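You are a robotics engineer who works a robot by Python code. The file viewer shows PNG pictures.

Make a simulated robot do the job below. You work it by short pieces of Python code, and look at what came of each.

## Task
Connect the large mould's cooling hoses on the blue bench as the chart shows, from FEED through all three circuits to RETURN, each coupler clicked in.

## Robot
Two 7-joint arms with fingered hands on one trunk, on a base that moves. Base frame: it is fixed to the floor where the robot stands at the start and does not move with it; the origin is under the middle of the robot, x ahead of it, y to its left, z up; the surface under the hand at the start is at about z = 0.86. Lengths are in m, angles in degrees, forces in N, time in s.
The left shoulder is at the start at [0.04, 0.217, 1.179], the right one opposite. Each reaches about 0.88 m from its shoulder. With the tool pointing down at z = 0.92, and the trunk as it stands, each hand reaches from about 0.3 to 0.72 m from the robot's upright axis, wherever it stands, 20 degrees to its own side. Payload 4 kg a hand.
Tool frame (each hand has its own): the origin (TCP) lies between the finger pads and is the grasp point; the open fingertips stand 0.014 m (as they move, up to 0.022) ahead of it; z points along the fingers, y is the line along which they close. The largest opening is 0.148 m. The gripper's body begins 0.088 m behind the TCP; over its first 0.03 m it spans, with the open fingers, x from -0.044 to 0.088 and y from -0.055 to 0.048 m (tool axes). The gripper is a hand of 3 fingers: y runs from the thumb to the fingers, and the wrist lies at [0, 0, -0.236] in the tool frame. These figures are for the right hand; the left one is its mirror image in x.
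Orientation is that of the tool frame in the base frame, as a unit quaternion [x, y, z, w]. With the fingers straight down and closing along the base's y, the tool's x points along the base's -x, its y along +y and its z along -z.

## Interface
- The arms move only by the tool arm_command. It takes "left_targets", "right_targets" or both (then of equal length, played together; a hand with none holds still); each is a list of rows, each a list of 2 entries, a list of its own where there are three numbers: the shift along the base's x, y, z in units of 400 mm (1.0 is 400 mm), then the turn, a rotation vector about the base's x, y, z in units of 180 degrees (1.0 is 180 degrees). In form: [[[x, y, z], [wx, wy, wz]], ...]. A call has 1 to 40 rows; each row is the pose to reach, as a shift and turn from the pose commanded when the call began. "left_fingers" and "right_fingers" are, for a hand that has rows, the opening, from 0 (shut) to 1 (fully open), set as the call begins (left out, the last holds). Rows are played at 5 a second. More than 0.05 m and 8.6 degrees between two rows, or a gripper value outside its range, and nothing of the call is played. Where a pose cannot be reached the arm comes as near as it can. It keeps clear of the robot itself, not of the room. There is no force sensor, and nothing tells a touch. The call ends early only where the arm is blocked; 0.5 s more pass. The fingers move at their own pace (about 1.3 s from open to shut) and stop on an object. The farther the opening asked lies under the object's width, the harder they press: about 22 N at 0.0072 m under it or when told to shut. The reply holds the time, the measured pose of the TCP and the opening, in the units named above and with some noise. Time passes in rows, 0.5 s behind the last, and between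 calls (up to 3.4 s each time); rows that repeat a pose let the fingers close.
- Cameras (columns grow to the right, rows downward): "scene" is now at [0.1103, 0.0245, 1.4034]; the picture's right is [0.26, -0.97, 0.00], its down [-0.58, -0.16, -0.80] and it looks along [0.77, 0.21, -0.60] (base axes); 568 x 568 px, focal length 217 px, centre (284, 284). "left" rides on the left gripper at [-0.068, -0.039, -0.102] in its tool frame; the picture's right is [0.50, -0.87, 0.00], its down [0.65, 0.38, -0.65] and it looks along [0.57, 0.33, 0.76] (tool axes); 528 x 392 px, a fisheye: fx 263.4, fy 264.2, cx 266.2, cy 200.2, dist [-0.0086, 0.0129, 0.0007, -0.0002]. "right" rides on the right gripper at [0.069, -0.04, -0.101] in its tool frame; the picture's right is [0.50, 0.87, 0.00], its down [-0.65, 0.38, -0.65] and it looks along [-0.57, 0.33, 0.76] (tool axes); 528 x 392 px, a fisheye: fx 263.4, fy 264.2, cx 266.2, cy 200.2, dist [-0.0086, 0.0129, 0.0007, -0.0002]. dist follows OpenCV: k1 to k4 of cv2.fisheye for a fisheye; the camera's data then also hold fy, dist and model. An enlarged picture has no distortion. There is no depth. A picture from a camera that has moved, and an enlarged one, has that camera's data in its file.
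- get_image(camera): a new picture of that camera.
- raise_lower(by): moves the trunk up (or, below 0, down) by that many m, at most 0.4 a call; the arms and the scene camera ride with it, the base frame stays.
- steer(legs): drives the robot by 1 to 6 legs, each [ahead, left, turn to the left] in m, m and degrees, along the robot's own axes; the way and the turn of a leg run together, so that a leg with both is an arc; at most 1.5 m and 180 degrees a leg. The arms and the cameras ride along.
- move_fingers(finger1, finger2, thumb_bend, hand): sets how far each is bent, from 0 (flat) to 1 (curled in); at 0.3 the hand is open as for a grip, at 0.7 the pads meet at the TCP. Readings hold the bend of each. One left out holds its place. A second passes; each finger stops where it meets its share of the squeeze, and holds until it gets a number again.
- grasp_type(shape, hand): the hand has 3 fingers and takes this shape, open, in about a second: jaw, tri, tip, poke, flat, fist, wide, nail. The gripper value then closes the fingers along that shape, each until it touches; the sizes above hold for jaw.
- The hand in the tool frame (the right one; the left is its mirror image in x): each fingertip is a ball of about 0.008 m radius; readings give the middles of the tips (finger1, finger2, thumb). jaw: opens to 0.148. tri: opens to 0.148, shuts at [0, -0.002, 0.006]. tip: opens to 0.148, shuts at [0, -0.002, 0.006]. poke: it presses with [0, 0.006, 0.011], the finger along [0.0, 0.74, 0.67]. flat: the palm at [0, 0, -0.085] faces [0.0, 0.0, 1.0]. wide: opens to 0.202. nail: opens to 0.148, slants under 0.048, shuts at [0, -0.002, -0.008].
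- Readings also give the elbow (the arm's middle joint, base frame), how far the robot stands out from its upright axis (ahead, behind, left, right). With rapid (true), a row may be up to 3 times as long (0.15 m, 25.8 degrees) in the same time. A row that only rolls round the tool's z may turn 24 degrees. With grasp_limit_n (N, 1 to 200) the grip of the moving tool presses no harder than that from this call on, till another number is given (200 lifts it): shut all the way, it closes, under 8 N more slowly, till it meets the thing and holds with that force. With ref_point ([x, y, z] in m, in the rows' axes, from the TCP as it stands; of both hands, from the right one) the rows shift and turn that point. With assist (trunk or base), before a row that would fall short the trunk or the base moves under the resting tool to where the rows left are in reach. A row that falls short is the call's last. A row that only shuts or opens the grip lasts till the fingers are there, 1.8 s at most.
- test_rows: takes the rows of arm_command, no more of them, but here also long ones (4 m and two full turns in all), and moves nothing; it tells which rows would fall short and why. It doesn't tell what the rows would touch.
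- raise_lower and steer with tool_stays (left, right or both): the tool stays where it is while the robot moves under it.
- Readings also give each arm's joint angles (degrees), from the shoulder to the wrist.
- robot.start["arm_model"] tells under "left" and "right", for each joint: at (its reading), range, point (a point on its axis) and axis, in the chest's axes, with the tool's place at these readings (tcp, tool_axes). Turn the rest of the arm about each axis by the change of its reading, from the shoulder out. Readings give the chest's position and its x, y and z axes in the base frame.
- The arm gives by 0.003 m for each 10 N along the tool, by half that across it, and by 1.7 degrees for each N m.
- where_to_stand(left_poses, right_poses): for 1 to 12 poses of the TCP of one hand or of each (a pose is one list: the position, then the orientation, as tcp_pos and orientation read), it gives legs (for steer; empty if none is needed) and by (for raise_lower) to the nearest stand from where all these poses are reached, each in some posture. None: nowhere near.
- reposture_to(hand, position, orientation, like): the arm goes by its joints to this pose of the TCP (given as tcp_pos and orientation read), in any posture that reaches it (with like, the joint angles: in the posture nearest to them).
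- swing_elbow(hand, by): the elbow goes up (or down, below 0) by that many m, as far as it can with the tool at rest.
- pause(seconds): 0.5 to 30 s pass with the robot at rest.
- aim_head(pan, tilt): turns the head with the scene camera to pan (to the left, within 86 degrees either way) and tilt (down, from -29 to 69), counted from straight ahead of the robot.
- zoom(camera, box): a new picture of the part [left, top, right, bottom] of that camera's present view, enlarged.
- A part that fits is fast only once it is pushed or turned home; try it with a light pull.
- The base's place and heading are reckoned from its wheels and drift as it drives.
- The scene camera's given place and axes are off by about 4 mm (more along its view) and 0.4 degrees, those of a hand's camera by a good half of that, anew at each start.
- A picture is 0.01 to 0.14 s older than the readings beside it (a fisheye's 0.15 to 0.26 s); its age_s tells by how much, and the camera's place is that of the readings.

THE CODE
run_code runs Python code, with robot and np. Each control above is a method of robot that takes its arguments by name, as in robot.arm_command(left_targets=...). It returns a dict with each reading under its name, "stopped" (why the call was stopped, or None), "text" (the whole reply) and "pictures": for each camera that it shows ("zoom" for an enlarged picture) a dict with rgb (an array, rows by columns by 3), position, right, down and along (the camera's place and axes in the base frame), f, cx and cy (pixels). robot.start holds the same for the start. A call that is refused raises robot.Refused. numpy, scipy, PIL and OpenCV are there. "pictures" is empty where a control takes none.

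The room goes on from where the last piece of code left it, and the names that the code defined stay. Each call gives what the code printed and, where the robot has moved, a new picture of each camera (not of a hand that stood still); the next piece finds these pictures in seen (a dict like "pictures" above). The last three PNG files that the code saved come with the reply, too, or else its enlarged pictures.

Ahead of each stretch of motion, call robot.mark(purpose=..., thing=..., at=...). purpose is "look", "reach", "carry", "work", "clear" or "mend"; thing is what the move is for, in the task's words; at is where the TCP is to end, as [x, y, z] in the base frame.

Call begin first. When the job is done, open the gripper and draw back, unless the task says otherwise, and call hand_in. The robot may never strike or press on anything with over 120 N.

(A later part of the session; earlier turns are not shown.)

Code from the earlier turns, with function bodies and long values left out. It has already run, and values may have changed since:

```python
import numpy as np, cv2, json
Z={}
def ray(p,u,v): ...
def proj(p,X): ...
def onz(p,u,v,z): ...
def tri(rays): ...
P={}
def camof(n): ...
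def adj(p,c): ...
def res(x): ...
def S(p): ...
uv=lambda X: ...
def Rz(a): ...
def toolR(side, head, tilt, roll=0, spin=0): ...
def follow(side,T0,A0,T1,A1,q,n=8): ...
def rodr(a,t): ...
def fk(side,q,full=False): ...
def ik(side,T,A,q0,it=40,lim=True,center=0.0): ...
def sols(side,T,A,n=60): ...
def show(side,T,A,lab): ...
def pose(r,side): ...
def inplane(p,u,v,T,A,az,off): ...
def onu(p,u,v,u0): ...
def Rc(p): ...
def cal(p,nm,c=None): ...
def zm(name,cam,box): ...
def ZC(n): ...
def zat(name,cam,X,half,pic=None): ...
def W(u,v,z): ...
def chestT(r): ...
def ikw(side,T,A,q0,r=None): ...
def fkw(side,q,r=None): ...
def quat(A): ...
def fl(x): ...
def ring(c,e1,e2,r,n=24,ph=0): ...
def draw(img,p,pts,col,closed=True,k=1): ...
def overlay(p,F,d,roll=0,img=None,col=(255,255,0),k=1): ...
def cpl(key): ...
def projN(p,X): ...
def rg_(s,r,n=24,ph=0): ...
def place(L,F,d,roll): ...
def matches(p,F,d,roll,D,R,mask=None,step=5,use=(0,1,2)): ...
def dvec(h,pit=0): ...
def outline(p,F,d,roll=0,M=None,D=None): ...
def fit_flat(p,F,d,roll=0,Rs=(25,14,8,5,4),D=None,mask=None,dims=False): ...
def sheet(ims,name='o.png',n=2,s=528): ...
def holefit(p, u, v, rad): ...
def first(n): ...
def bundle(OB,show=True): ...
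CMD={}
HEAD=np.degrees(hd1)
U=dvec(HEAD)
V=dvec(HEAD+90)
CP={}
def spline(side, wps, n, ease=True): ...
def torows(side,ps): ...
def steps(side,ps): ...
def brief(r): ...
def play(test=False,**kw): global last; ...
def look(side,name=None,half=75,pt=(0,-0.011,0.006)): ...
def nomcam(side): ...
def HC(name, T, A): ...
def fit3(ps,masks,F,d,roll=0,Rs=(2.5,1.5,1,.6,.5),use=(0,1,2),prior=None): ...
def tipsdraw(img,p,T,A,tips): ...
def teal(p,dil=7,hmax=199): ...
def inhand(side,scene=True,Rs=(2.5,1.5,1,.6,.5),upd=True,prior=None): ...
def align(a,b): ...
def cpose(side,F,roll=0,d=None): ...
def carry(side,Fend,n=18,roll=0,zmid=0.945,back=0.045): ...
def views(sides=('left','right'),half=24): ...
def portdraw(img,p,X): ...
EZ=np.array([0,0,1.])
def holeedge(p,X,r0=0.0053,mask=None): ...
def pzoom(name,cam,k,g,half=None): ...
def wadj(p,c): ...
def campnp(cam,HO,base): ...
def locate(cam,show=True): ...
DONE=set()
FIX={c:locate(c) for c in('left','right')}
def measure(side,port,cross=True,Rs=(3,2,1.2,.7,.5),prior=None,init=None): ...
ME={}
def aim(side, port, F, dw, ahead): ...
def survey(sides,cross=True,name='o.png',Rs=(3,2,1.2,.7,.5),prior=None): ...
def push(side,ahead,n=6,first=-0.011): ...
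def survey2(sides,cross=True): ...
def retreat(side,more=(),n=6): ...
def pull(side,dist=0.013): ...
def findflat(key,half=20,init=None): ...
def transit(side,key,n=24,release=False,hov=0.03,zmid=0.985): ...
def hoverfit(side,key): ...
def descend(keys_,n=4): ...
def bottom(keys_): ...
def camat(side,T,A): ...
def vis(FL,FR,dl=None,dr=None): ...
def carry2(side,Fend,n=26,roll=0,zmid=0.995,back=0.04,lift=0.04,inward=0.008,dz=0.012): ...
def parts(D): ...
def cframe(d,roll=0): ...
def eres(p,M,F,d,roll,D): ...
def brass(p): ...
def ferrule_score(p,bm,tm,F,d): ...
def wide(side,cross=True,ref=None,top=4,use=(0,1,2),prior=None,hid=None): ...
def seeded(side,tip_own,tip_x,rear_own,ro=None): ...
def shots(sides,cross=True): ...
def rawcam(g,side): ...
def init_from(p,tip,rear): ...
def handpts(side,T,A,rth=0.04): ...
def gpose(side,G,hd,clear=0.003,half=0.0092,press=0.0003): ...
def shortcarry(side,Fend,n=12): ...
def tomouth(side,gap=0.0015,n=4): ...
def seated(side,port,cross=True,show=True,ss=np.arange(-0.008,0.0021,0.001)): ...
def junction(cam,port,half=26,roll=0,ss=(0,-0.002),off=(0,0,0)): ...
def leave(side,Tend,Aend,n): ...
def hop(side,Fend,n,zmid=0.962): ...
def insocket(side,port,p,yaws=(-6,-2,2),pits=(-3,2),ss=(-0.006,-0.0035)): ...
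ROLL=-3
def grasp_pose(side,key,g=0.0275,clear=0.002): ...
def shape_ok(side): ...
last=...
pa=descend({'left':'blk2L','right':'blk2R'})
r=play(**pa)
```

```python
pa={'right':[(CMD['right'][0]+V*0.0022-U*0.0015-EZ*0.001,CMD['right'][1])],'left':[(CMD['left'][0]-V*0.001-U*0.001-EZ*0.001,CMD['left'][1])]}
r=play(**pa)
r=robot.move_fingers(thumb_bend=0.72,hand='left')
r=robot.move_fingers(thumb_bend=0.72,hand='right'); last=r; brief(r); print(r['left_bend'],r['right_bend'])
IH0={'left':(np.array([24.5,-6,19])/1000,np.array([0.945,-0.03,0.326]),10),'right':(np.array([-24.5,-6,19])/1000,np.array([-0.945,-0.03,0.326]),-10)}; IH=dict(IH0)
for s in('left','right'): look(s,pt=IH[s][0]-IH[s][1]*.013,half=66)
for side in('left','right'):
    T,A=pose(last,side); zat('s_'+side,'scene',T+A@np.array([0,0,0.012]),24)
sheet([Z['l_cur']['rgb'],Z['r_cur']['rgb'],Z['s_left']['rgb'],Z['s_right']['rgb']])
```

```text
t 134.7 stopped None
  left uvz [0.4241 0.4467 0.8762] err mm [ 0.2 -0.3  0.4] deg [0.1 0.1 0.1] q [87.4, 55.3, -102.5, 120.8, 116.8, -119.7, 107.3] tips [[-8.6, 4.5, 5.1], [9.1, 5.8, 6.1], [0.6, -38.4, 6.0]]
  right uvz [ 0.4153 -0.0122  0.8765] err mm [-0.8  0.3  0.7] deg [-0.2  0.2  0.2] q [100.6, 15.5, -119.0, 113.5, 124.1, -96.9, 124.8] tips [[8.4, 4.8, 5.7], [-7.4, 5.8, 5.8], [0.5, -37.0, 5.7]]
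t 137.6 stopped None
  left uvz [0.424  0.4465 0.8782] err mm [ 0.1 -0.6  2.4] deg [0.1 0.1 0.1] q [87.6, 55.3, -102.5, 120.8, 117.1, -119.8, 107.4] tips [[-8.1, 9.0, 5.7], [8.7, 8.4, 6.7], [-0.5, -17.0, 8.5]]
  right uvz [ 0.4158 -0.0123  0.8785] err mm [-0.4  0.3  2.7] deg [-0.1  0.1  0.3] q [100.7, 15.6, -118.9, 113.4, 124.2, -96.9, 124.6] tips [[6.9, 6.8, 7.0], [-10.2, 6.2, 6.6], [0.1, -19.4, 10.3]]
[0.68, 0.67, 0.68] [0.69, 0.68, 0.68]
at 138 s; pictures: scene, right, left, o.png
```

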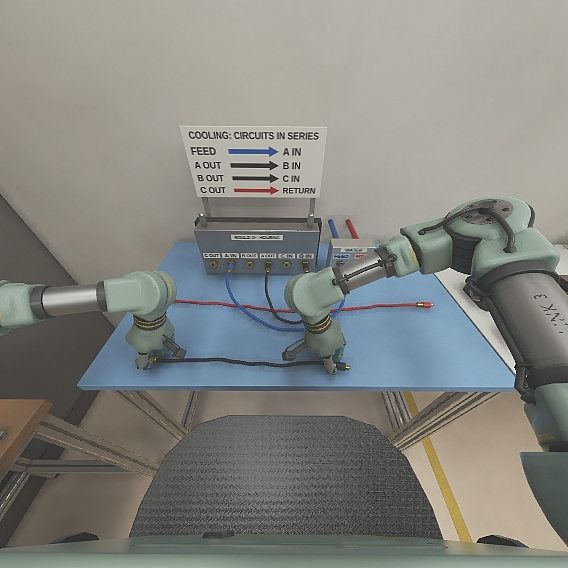

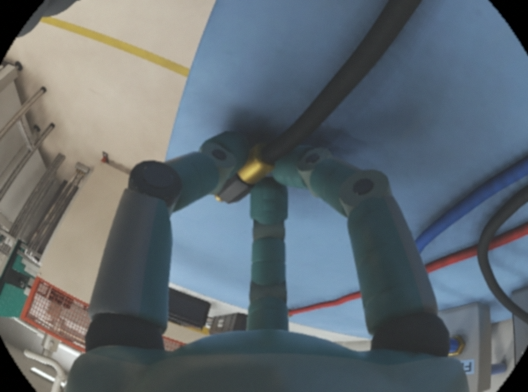

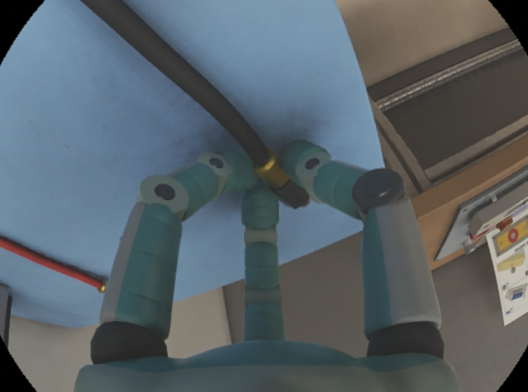

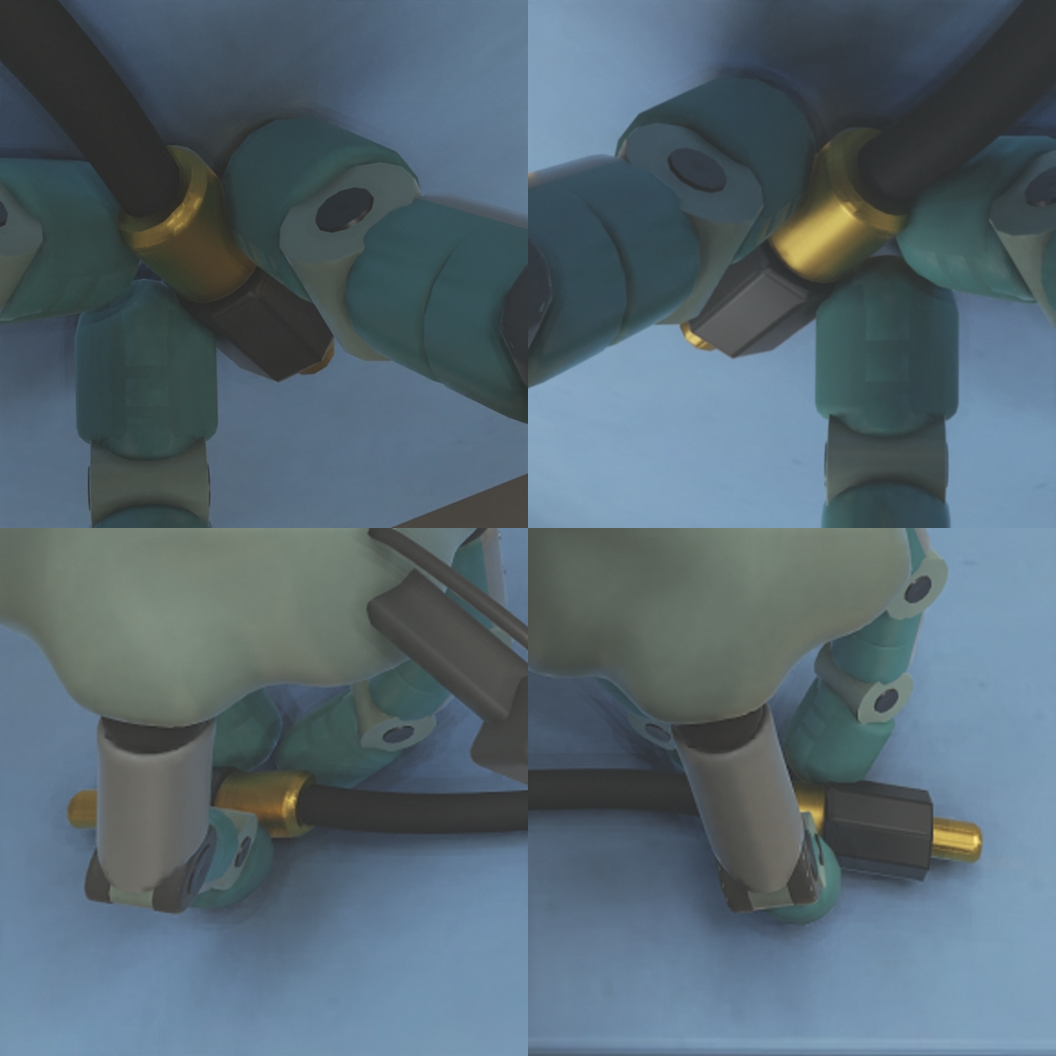

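```python
PORT={'left':'BOUT','right':'CIN'}
IH={'left':(np.array([26,-5,20])/1000,np.array([0.945,-0.03,0.326]),10),'right':(np.array([-26.5,-8,20])/1000,np.array([-0.943,-0.06,0.326]),-10)}; IH0=dict(IH)
FL=P['BOUT']-U*0.028; FR=W(0.722,-0.075,0.958); vis(FL,FR)
pa={'left':carry2('left',FL,n=30,roll=ROLL,zmid=0.968,back=0.035,lift=0.03,inward=0.015,dz=0.022),'right':carry2('right',FR,n=30,roll=ROLL,zmid=0.965,back=0.035,lift=0.03,inward=0.008,dz=0.002)}
t=play(test=True,**pa)
print([round(float(np.linalg.norm(a[0]-b[0])),3) for a,b in zip(pa['left'],pa['right'])])
if 'every row is in reach' in t['text'] and max(steps(s,pa[s])[1] for s in pa)<8.5:
    robot.mark(purpose='carry',thing='second black hose to B OUT',at=fl(pa['left'][-1][0]))
    r=play(**pa); shots(['left','right']); sheet([Z['l_cur']['rgb'],Z['x_left']['rgb'],Z['r_cur']['rgb'],Z['x_right']['rgb']])
```

```text
[0.73  0.234 0.919] [ 0.722 -0.075  0.958] L in right cam [435. 267.] [462. 259.] R in left cam [ 78. 320.] [ 48. 314.]
{'left': (np.float64(0.02344914150182616), np.float64(6.300537157941407)), 'right': (np.float64(0.01951213017337456), np.float64(6.564811953170545))}
every row is in reach
left fingertips at the last pose, as now bent (base frame): [[0.648, 0.33, 0.92], [0.664, 0.332, 0.925], [0.653, 0.357, 0.923]]
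right fingertips at the last pose, as now bent (base frame): [[0.686, 0.049, 0.959], [0.702, 0.052, 0.964], [0.699, 0.025, 0.96]]
[0.457, 0.453, 0.449, 0.444, 0.44, 0.435, 0.43, 0.424, 0.416, 0.408, 0.4, 0.391, 0.382, 0.373, 0.364, 0.356, 0.346, 0.336, 0.326, 0.316, 0.309, 0.303, 0.3, 0.298, 0.298, 0.298, 0.298, 0.298, 0.299, 0.3]
t 144.5 stopped None
  left uvz [0.698  0.2282 0.93  ] err mm [-0.6 -1.   0.8] deg [0.  0.2 0.1] q [75.0, 17.0, -64.4, 71.1, 90.6, -113.8, -8.7] tips [[-8.1, 9.0, 5.7], [9.1, 8.9, 6.9], [-0.4, -16.0, 7.6]]
  right uvz [ 0.691  -0.069   0.9678] err mm [ 1.  -0.7 -0.1] deg [0.  0.2 0.1] q [86.7, 27.0, -80.3, 76.2, 101.9, -103.3, -13.5] tips [[11.1, 4.5, 6.5], [-5.3, 8.3, 6.4], [0.1, -19.4, 10.3]]
left cam fix mm [ 1.3  0.9 -0.4] deg [ 0.15 -0.02  0.06] maxres 0.1 3 ['COUT', 'BOUT', 'CIN', 'RETURN']
right cam fix mm [0.5 0.3 0.3] deg [ 0.07 -0.04 -0.04] maxres 0.1 2 ['COUT', 'RETURN']
at 145 s; pictures: scene, right, left, o.png
```

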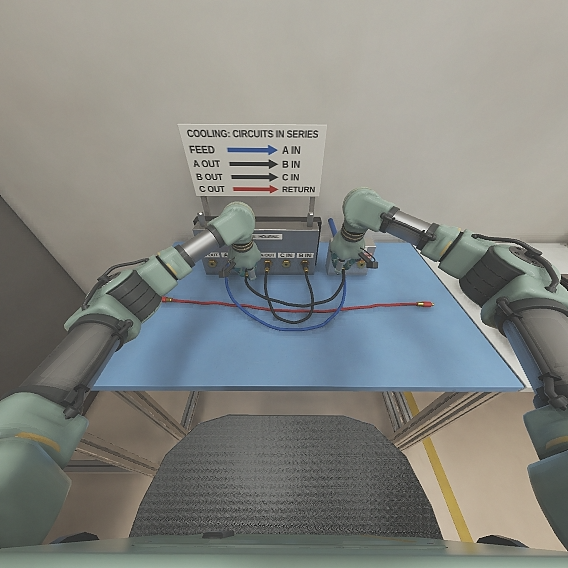

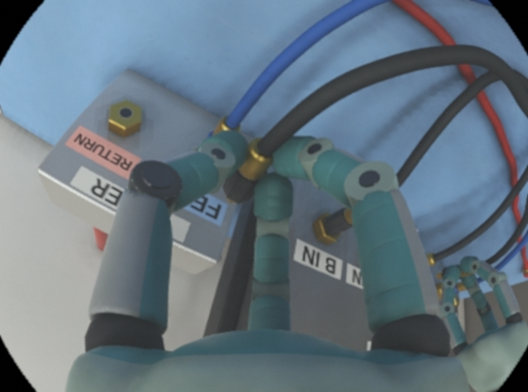

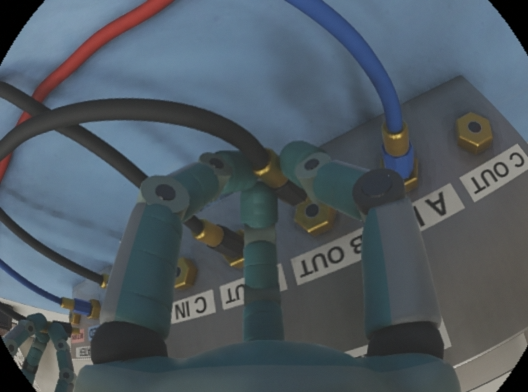

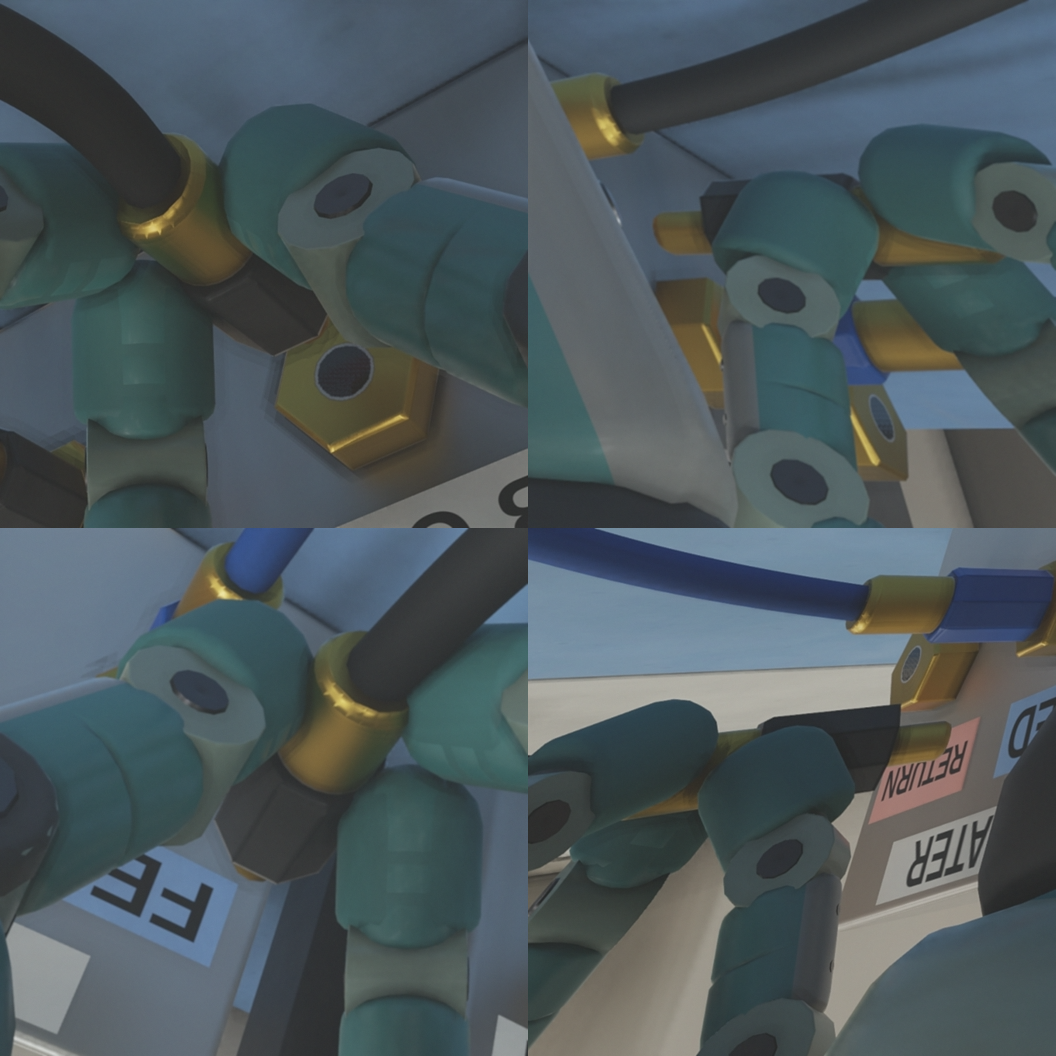

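```python
a=seeded('left',(298,318),(141,232),(163,183)); b=seeded('right',(258,328),(410,212),(368,150)); sheet(a+b)
```

```text
left [87, 83, 85] tip-port [-15.    0.5  -3. ] yaw,pitch [ 0.8 -4.7] roll 1 tool [24.9 -5.3 22.1] [ 0.916 -0.038  0.4  ]
right [99, 110, 99] tip-port [ -22.  -172.1   37.3] yaw,pitch [ 8.8 -0.8] roll 6 tool [-26.1  -4.9  21.4] [-0.94   0.09   0.328]
at 145 s; pictures: o.png
```

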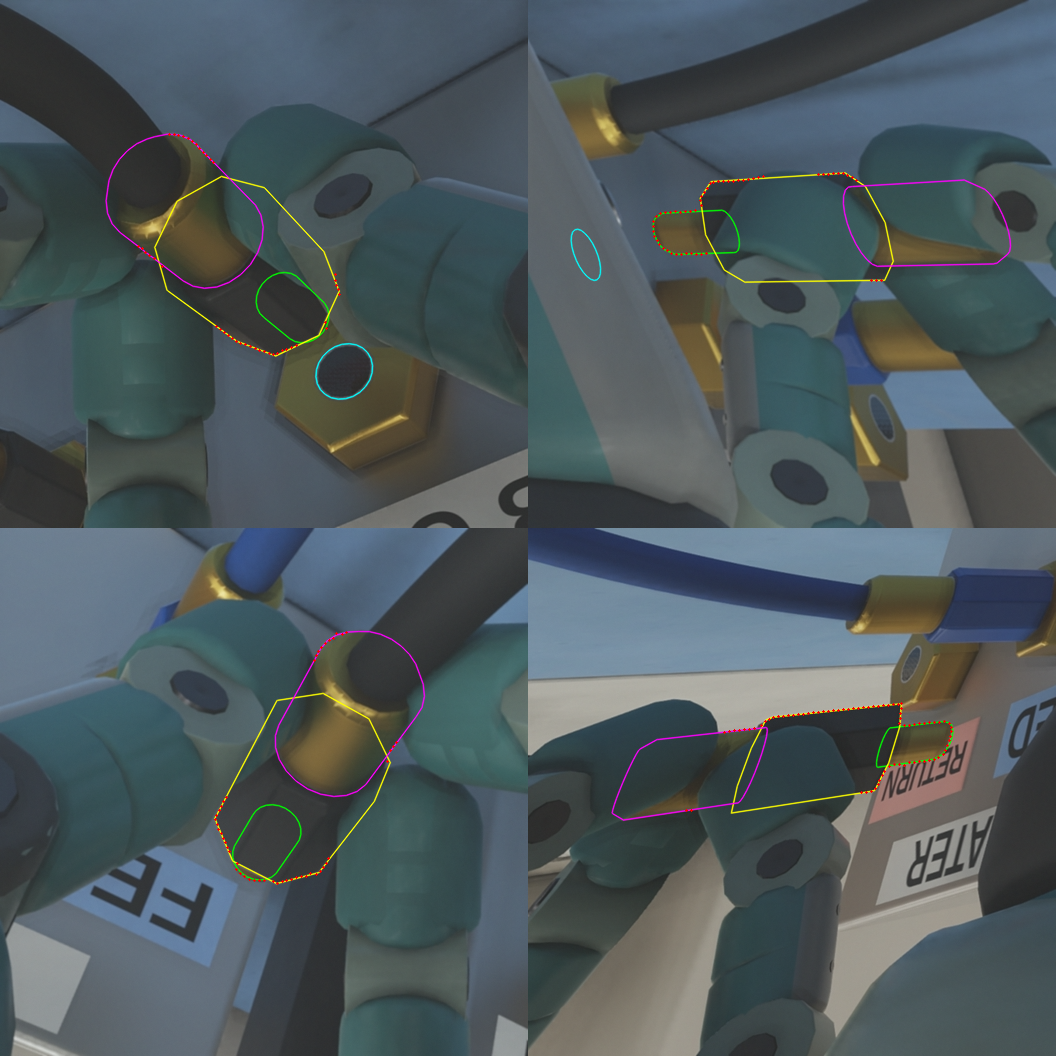

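```python
pa=tomouth('left',n=5); r=play(left=pa)
shots(['left']); F,dw,im=measure('left','BOUT',Rs=(1.5,1,.7,.5),prior=np.array([.5,.5,.5,.3,.3,.1])); ME['left']=(F,dw); sheet(im)
```

```text
t 146.1 stopped None
  left uvz [0.7105 0.2296 0.9285] err mm [-0.6  0.3 -0. ] deg [ 0.1  0.1 -0.1] q [73.8, 17.7, -64.0, 72.8, 84.2, -109.1, -11.5] tips [[-8.1, 9.0, 5.7], [9.1, 8.9, 6.9], [-0.4, -16.0, 7.6]]
  right uvz [ 0.6919 -0.0683  0.9684] err mm [1.9 0.1 0.5] deg [0.  0.2 0.1] q [86.7, 26.9, -80.4, 76.4, 102.0, -103.4, -13.3] tips [[11.1, 4.5, 6.5], [-5.3, 8.3, 6.4], [0.1, -19.4, 10.3]]
left cam fix mm [1.3 0.  0.6] deg [ 0.11 -0.06  0.04] maxres 0.1 2 ['COUT', 'RETURN']
right cam fix mm [-0.5  0.2 -0.2] deg [0.1  0.03 0.01] maxres 0.1 2 ['COUT', 'RETURN']
left tip-port mm [-1.2  0.1  0.3] F-port [-13.9   0.2   0.2] yaw,pitch [-0.3  0.2] roll 2 e 0.06 sd [0.06 0.06 0.05 0.15 0.18 1.09] tool [25.2 -5.2 22.1] [ 0.916 -0.037  0.399]
at 146 s; pictures: scene, left, o.png
```

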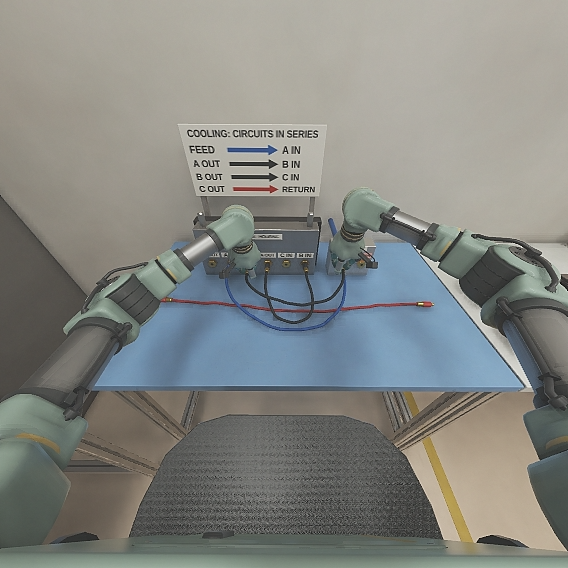

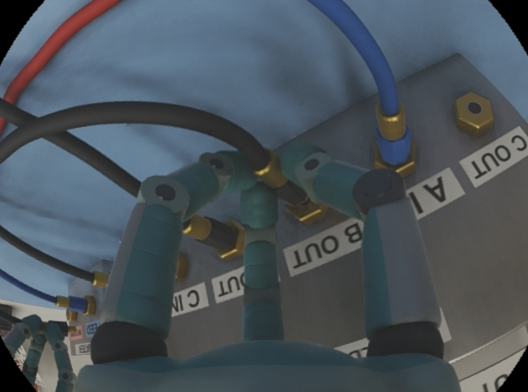

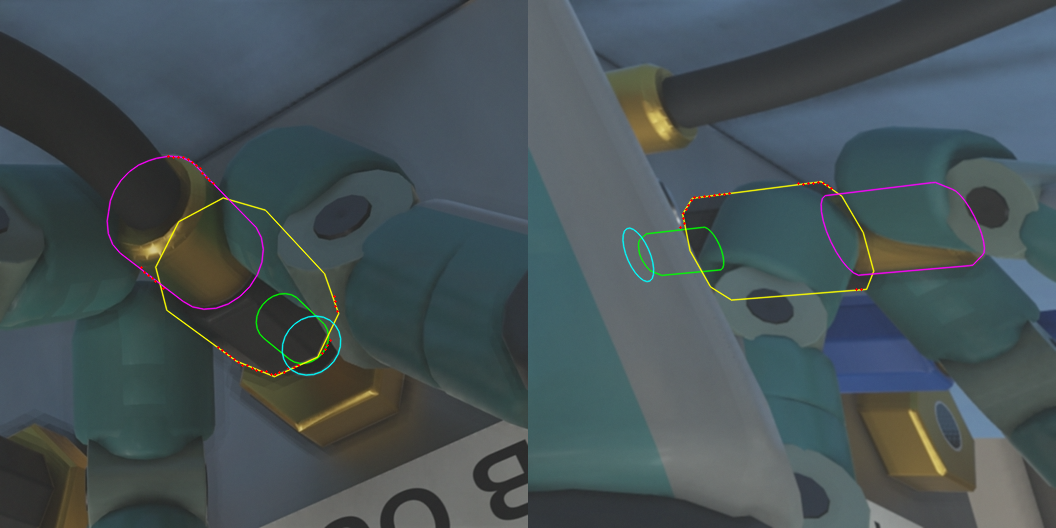

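```python
def pushhome(side,ahead=0.009):
    port=PORT[side]; pa=push(side,ahead,n=8,first=-0.0135); pa=pa+[pa[-1]]
    robot.mark(purpose='work',thing='coupler into '+port,at=fl(pa[-1][0]))
    r=play(**{side:pa}); DONE.add(port); checkseat(side)
def checkseat(side):
    port=PORT[side]; oth='right' if side=='left' else 'left'
    FIX[side]=locate(side); FIX[oth]=locate(oth); zat(side[0]+'_cur',side,P[port]-U*0.02,62); p=wadj(HC(side[0]+'_cur',*pose(last,side)),FIX[side])
    im=insocket(side,port,p,yaws=(-3,1),pits=(0,),ss=(-0.0045,-0.002,0.0)); zat('xw',oth,P[port]-U*0.025,24)
    sheet([im,Z['xw']['rgb']]+junction(side,port,roll=IH[side][2]))
pushhome('left')
```

```text
t 148.4 stopped None
  left uvz [0.7281 0.2302 0.9293] err mm [-6.1  1.2  0.9] deg [-0.   0.6  0.4] q [74.8, 14.7, -63.3, 64.3, 82.6, -106.3, -16.8] tips [[-9.2, 10.7, 6.7], [8.1, 11.5, 5.8], [-0.3, -14.3, 7.0]]
  right uvz [ 0.6895 -0.0686  0.9689] err mm [-0.5 -0.2  1. ] deg [0.  0.1 0.1] q [86.6, 26.6, -80.3, 75.6, 101.9, -103.2, -13.8] tips [[11.1, 4.5, 6.5], [-5.3, 8.3, 6.4], [0.1, -19.4, 10.3]]
left cam fix mm [ 0.3  0.3 -0.2] deg [ 0.25 -0.02  0.02] maxres 0.1 2 ['COUT', 'RETURN']
right cam fix mm [ 0.4  1.5 -0. ] deg [ 0.04 -0.02  0.06] maxres 0.1 1 ['RETURN']
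53 F-port [-0.7 -0.3  0.6] yaw,pitch [-0.3 -0.7] tool [22.7 -3.3 20.1] [ 0.916 -0.023  0.401]
at 148 s; pictures: scene, left, o.png
```

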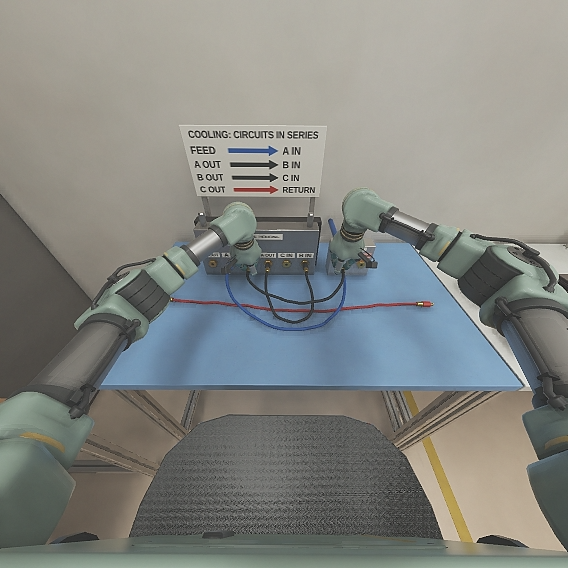

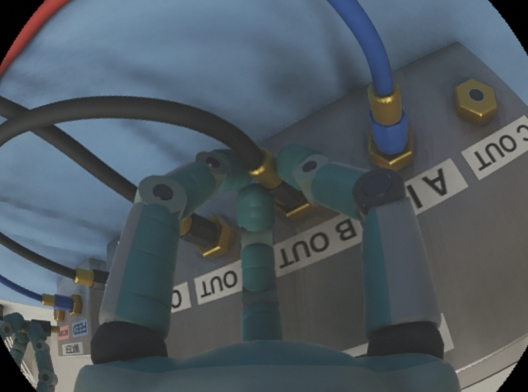

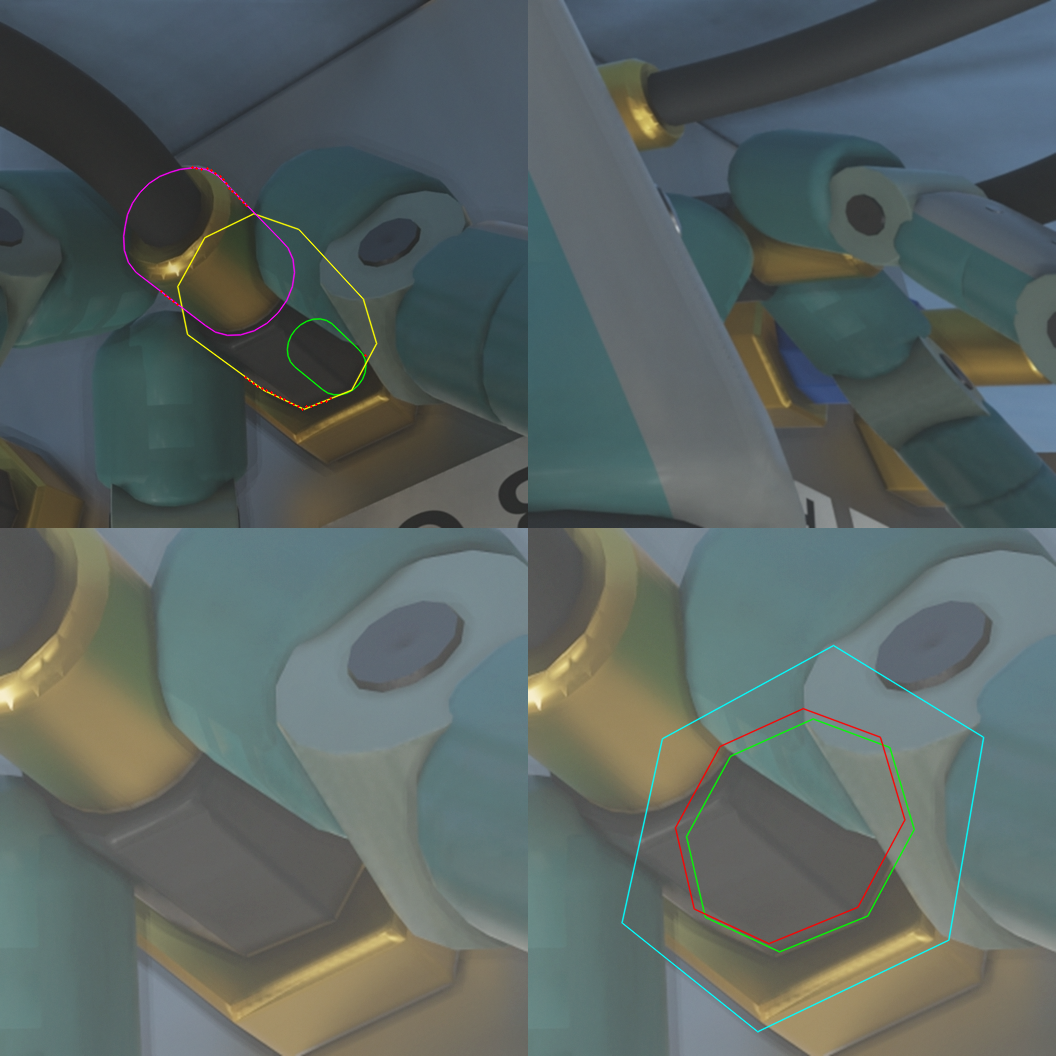

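```python
r=pull('left',0.012); FIX['left']=locate('left'); sheet(junction('left','BOUT',roll=IH['left'][2]))
```

```text
t 149.8 stopped None
  left uvz [0.726  0.2292 0.9284] err mm [3.8 0.3 0. ] deg [ 0.2 -0.4  0.3] q [74.3, 16.2, -63.5, 68.6, 82.5, -107.2, -14.3] tips [[-8.6, 9.7, 7.2], [9.1, 10.6, 6.5], [-0.3, -14.3, 7.0]]
  right uvz [ 0.6917 -0.0696  0.9684] err mm [ 1.8 -1.2  0.5] deg [0.  0.2 0.1] q [86.8, 27.0, -80.4, 76.6, 102.1, -103.5, -13.1] tips [[11.1, 4.5, 6.5], [-5.3, 8.3, 6.4], [0.1, -19.4, 10.3]]
left cam fix mm [0.4 0.4 0.6] deg [ 0.18 -0.04  0.01] maxres 0.1 2 ['COUT', 'RETURN']
at 150 s; pictures: scene, o.png
```

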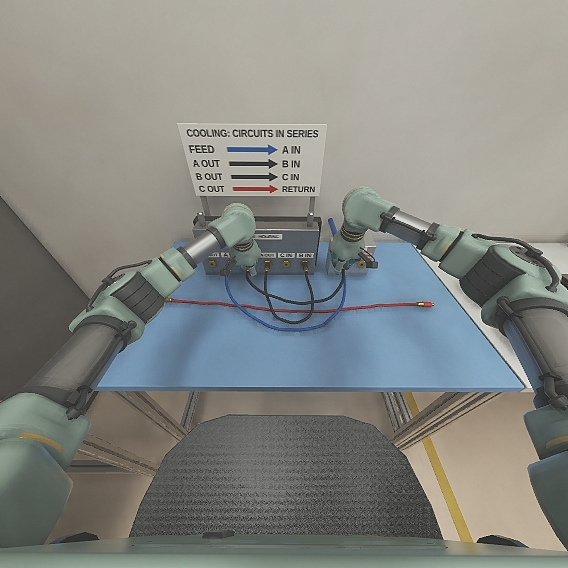

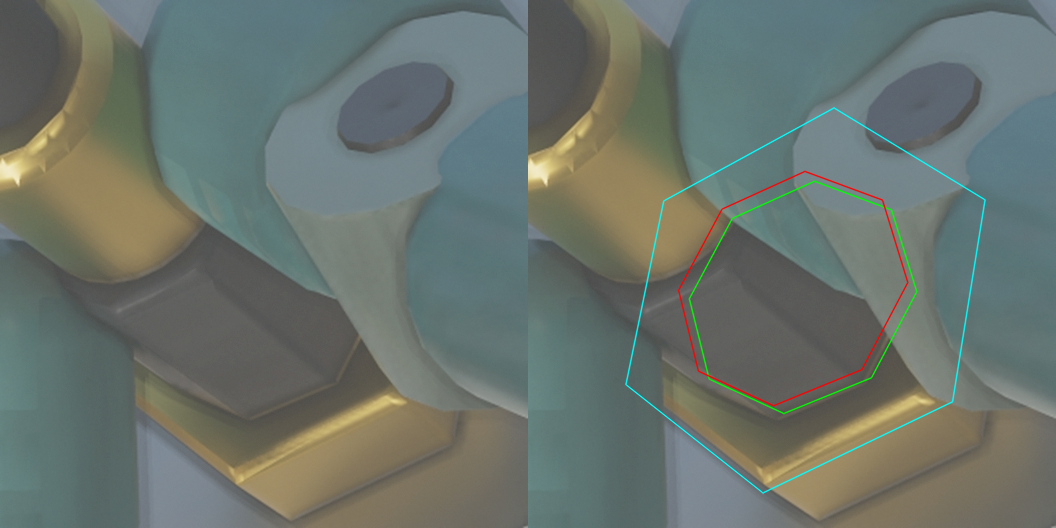

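```python
robot.mark(purpose='clear',thing='black coupler in B OUT',at=fl(CMD['left'][0]))
r=robot.move_fingers(thumb_bend=0.56,hand='left'); last=r; brief(r)
IH['left']=IH0['left']; FLw=W(0.715,0.43,0.96); FR=P['CIN']-U*0.026; vis(FLw,FR)
pa={'left':leave('left',*cpose('left',FLw),16),'right':hop('right',FR,18,zmid=0.96)}
t=play(test=True,**pa)
if 'every row is in reach' in t['text'] and max(steps(s,pa[s])[1] for s in pa)<8.5:
    robot.mark(purpose='carry',thing='second black hose to C IN',at=fl(pa['right'][-1][0]))
    r=play(**pa)
    shots(['right']); F,dw,im=measure('right','CIN',Rs=(3,2,1.2,.7,.5)); ME['right']=(F,dw); sheet(im)
```

```text
t 150.9 stopped None
  left uvz [0.7215 0.2227 0.9297] err mm [-0.6 -6.3  1.3] deg [-0.5 -0.  -0.3] q [74.2, 16.0, -63.5, 69.0, 83.1, -107.1, -14.1] tips [[-7.8, -0.5, 4.2], [7.8, 1.5, 6.1], [0.0, -37.5, 3.7]]
  right uvz [ 0.6912 -0.0691  0.9677] err mm [ 1.2 -0.7 -0.2] deg [ 0.1 -0.   0.2] q [86.8, 26.9, -80.4, 76.4, 102.0, -103.5, -13.2] tips [[11.1, 4.5, 6.5], [-5.3, 8.3, 6.4], [0.1, -19.4, 10.3]]
[0.715 0.43  0.96 ] [0.732 0.102 0.919] L in right cam [494. 314.] [525. 306.] R in left cam [ 92. 270.] [ 67. 262.]
{'left': (np.float64(0.02879940076174448), np.float64(0.9783954968455257)), 'right': (np.float64(0.02276962054956891), np.float64(0.9960688977801762))}
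every row is in reach
left fingertips at the last pose, as now bent (base frame): [[0.6, 0.53, 0.964], [0.617, 0.53, 0.968], [0.602, 0.568, 0.968]]
right fingertips at the last pose, as now bent (base frame): [[0.666, 0.225, 0.921], [0.681, 0.23, 0.927], [0.679, 0.202, 0.921]]
t 155.8 stopped None
  left uvz [0.6836 0.4255 0.9731] err mm [-0.1 -0.4  2.7] deg [ 0.  -0.  -0.1] q [74.0, 39.0, -54.8, 76.1, 99.5, -114.2, -26.1] tips [[-8.5, 5.3, 6.2], [8.7, 4.9, 6.9], [-0.1, -34.0, 6.4]]
  right uvz [0.7016 0.1096 0.9307] err mm [0.8 0.1 0.1] deg [-0.2 -0.2  0.1] q [85.2, 1.5, -83.9, 55.8, 95.9, -98.7, 0.2] tips [[10.5, 4.8, 6.7], [-5.3, 8.3, 6.4], [0.3, -20.1, 10.5]]
left cam fix mm [0.6 1.7 0.1] deg [ 0.25 -0.04 -0.02] maxres 0.2 2 ['COUT', 'CIN', 'RETURN']
right cam fix mm [1.  1.6 0.5] deg [ 0.08 -0.05 -0.05] maxres 0.1 2 ['COUT', 'CIN']
right tip-port mm [-12.    2.    0.9] F-port [-24.7   1.8   0.9] yaw,pitch [0.8 0.1] roll 7 e 0.02 sd [0.04 0.04 0.03 0.12 0.09 0.7 ] tool [-25.6  -4.8  21. ] [-0.938  0.103  0.33 ]
at 156 s; pictures: scene, right, left, o.png
```

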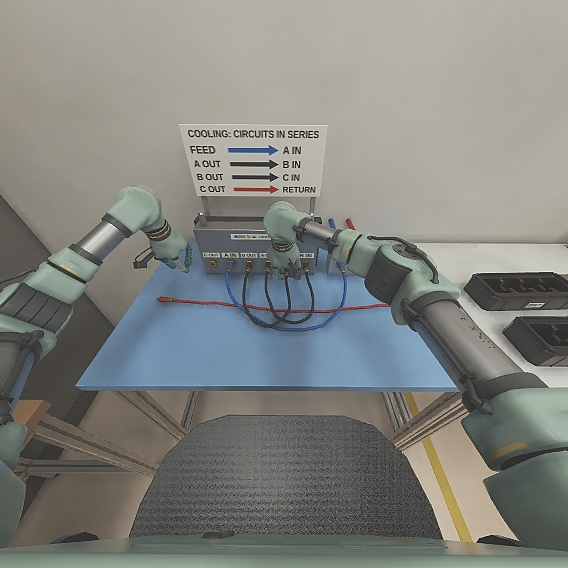

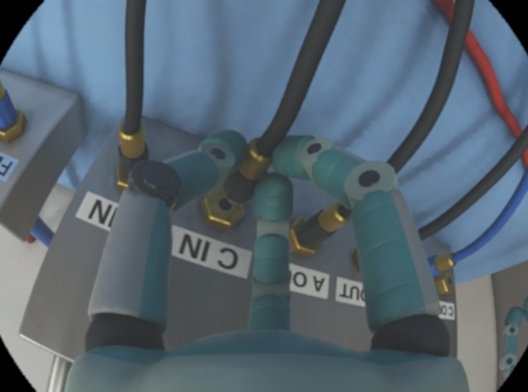

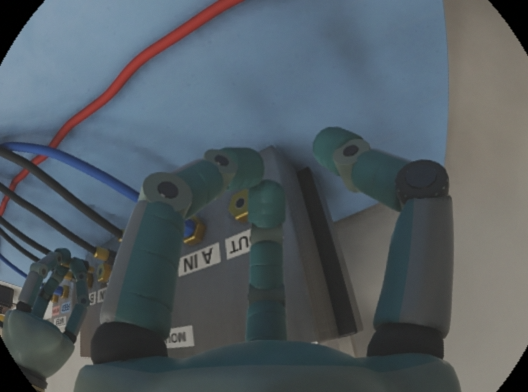

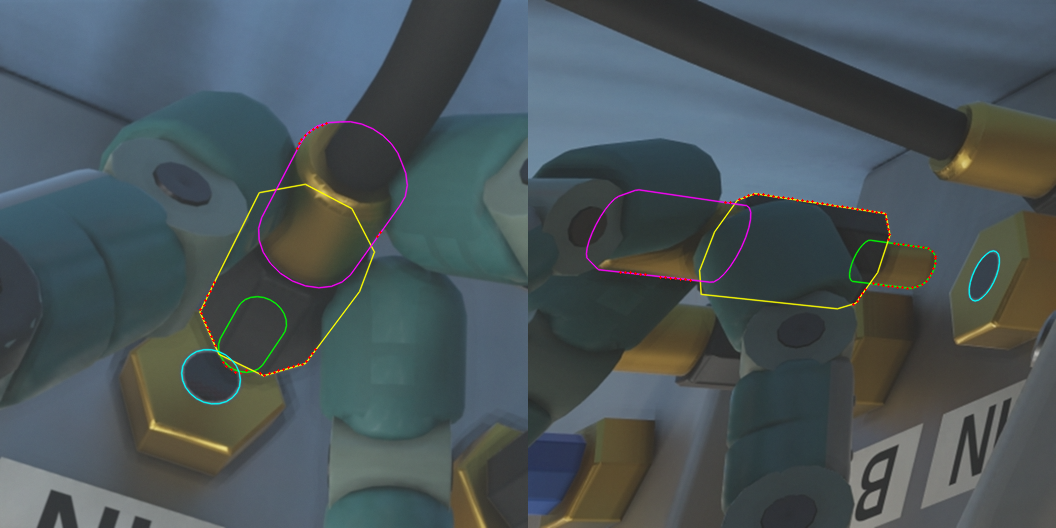

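```python
pa=tomouth('right'); r=play(right=pa)
shots(['right']); F,dw,im=measure('right','CIN',Rs=(2,1.2,.7,.5)); ME['right']=(F,dw); sheet(im)
```

```text
t 157.2 stopped None
  left uvz [0.6836 0.4254 0.9732] err mm [-0.2 -0.6  2.8] deg [ 0.  -0.  -0.1] q [74.0, 39.0, -54.8, 76.2, 99.5, -114.2, -26.1] tips [[-8.5, 5.3, 6.2], [8.7, 4.9, 6.9], [-0.1, -34.0, 6.4]]
  right uvz [0.7113 0.1091 0.9284] err mm [-0.1  1.  -1.4] deg [-0.3  0.2  0.2] q [85.2, -0.5, -83.2, 50.0, 95.7, -97.8, -3.6] tips [[10.5, 4.8, 6.7], [-5.3, 8.3, 6.4], [0.3, -20.1, 10.5]]
left cam fix mm [0.9 1.1 0.1] deg [ 0.26 -0.06  0.02] maxres 0.2 2 ['COUT', 'CIN']
right cam fix mm [ 0.7 -0.   1.5] deg [ 0.12 -0.07 -0.06] maxres 0.1 1 ['COUT', 'CIN']
right tip-port mm [-1.6 -0.5 -1.1] F-port [-14.3  -0.6  -1. ] yaw,pitch [ 0.3 -0.5] roll 6 e 0.04 sd [0.04 0.04 0.03 0.1  0.08 0.75] tool [-26.7  -4.6  21.8] [-0.938  0.106  0.331]
at 157 s; pictures: scene, right, o.png
```

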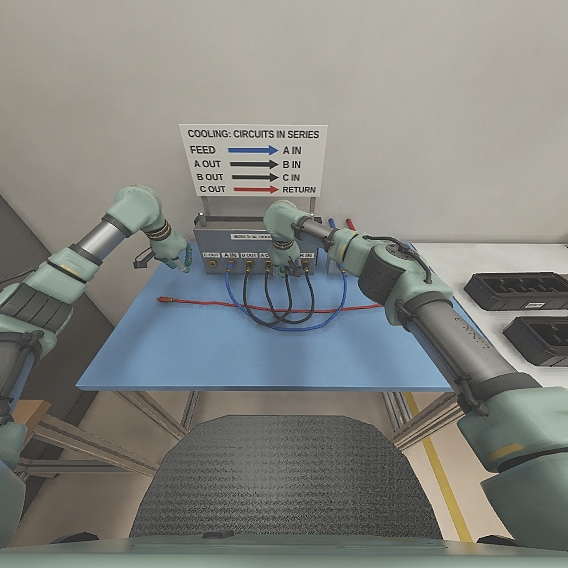

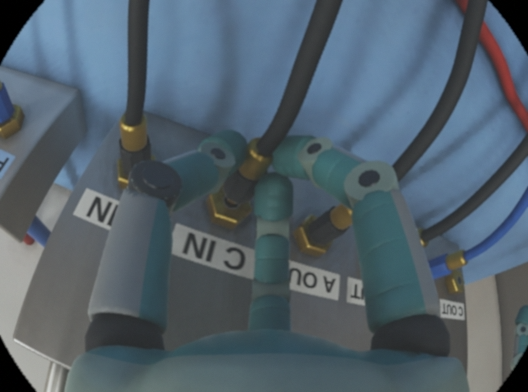

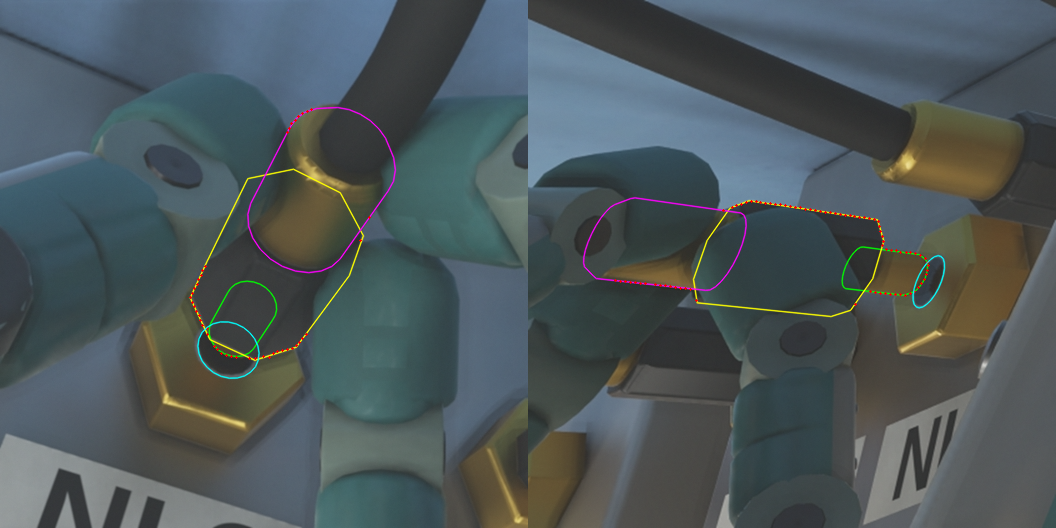

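```python
pushhome('right',0.008)
```

```text
t 159.6 stopped None
  left uvz [0.6825 0.4242 0.9735] err mm [-1.3 -1.7  3.1] deg [ 0.1 -0.1 -0.1] q [74.0, 38.8, -54.7, 75.5, 99.3, -114.1, -26.6] tips [[-8.5, 5.3, 6.2], [8.7, 4.9, 6.9], [-0.1, -34.0, 6.4]]
  right uvz [0.7303 0.1077 0.9304] err mm [-3.3 -1.1 -0.1] deg [ 0.1  0.4 -0.1] q [85.3, -5.0, -81.7, 38.0, 93.9, -94.4, -11.5] tips [[-0.2, 7.9, 2.3], [-15.5, 9.8, 7.4], [0.5, -18.2, 9.4]]
right cam fix mm [ 0.5 -0.2  0.2] deg [ 0.02 -0.02 -0.06] maxres 0.0 1 ['COUT']
left cam fix mm [0.9 1.2 0.4] deg [ 0.02 -0.06  0.08] maxres 0.1 1 ['COUT']
42 F-port [-0.3 -0.9  0.2] yaw,pitch [-0.5 -0.6] tool [-22.1  -3.7  19.7] [-0.936  0.102  0.337]
at 160 s; pictures: scene, right, o.png
```

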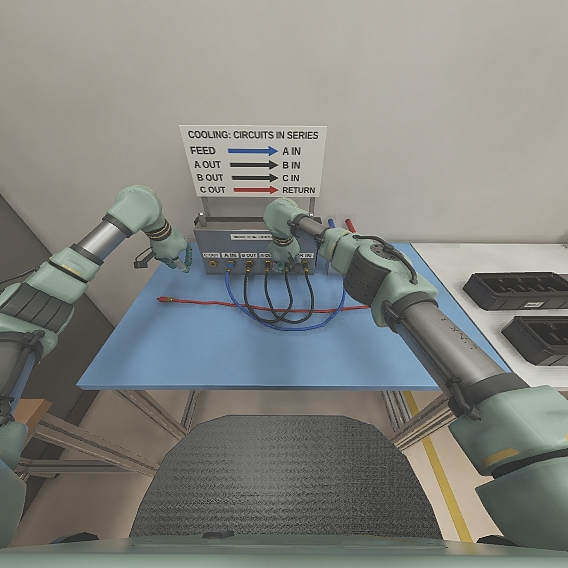

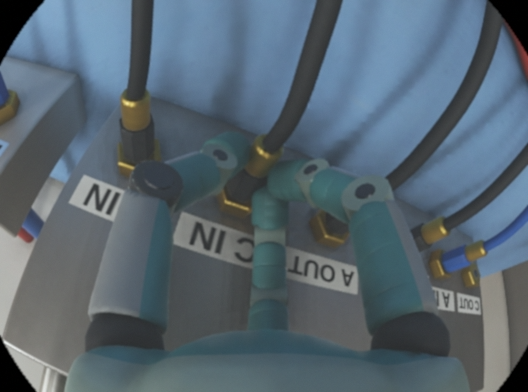

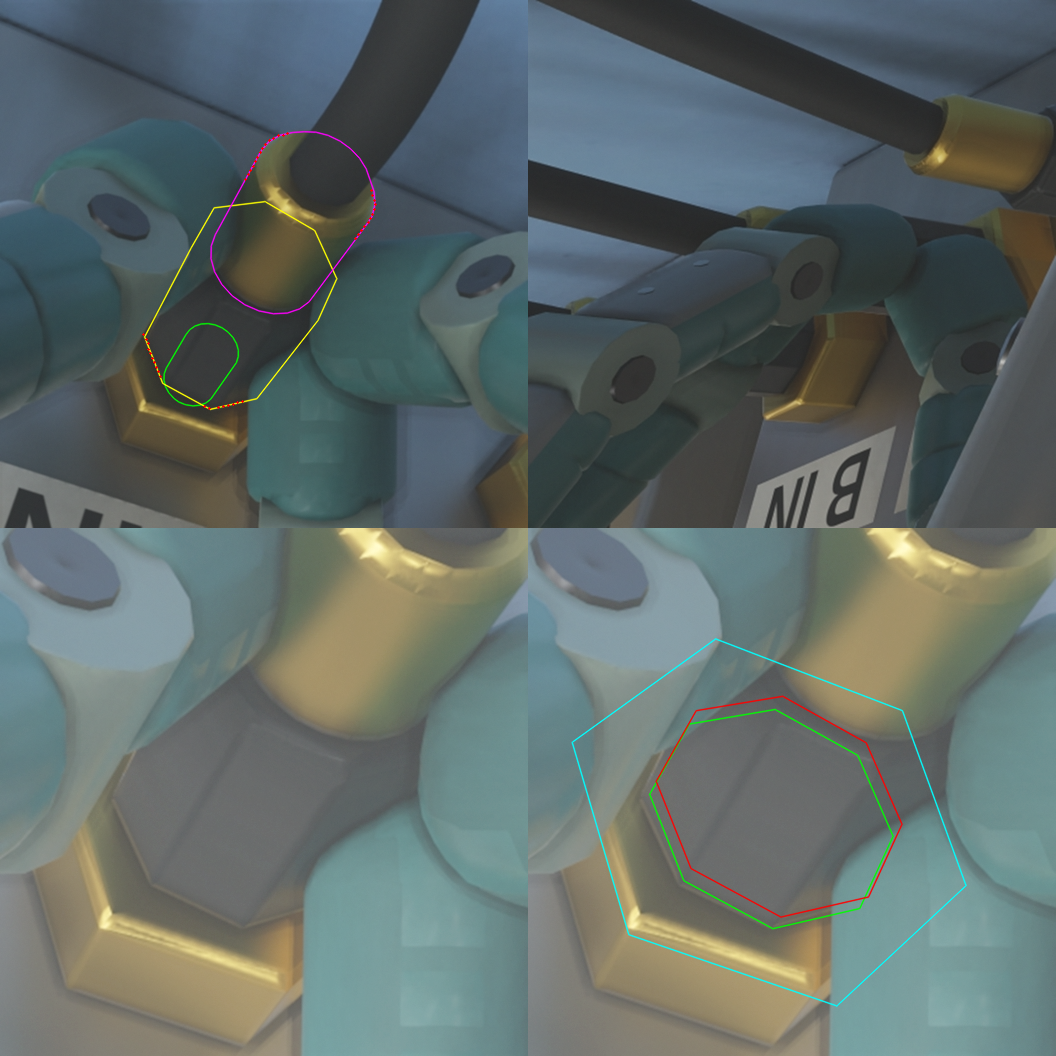

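```python
r=pull('right',0.009); FIX['right']=locate('right'); FIX['left']=locate('left'); sheet(junction('right','CIN',roll=IH['right'][2])+junction('left','CIN',half=12,roll=IH['right'][2]))
```

```text
t 160.6 stopped None
  left uvz [0.6848 0.4257 0.9725] err mm [ 1.  -0.3  2.1] deg [ 0.   0.1 -0.1] q [74.0, 39.0, -54.8, 76.2, 99.5, -114.2, -26.1] tips [[-8.5, 5.3, 6.2], [8.7, 4.9, 6.9], [-0.1, -34.0, 6.4]]
  right uvz [0.7271 0.1091 0.9299] err mm [ 2.5  0.2 -0.6] deg [-0.3 -0.   0.2] q [85.2, -2.9, -82.1, 43.4, 93.8, -95.6, -8.0] tips [[4.3, 7.9, 4.5], [-16.6, 10.3, 8.5], [-0.1, -17.2, 10.2]]
right cam fix mm [ 1.7 -0.3  1.4] deg [ 0.11 -0.08 -0.14] maxres 0.1 1 ['COUT']
left cam fix mm [0.7 1.3 0.1] deg [ 0.03 -0.04  0.08] maxres 0.1 1 ['COUT']
at 161 s; pictures: scene, o.png
```

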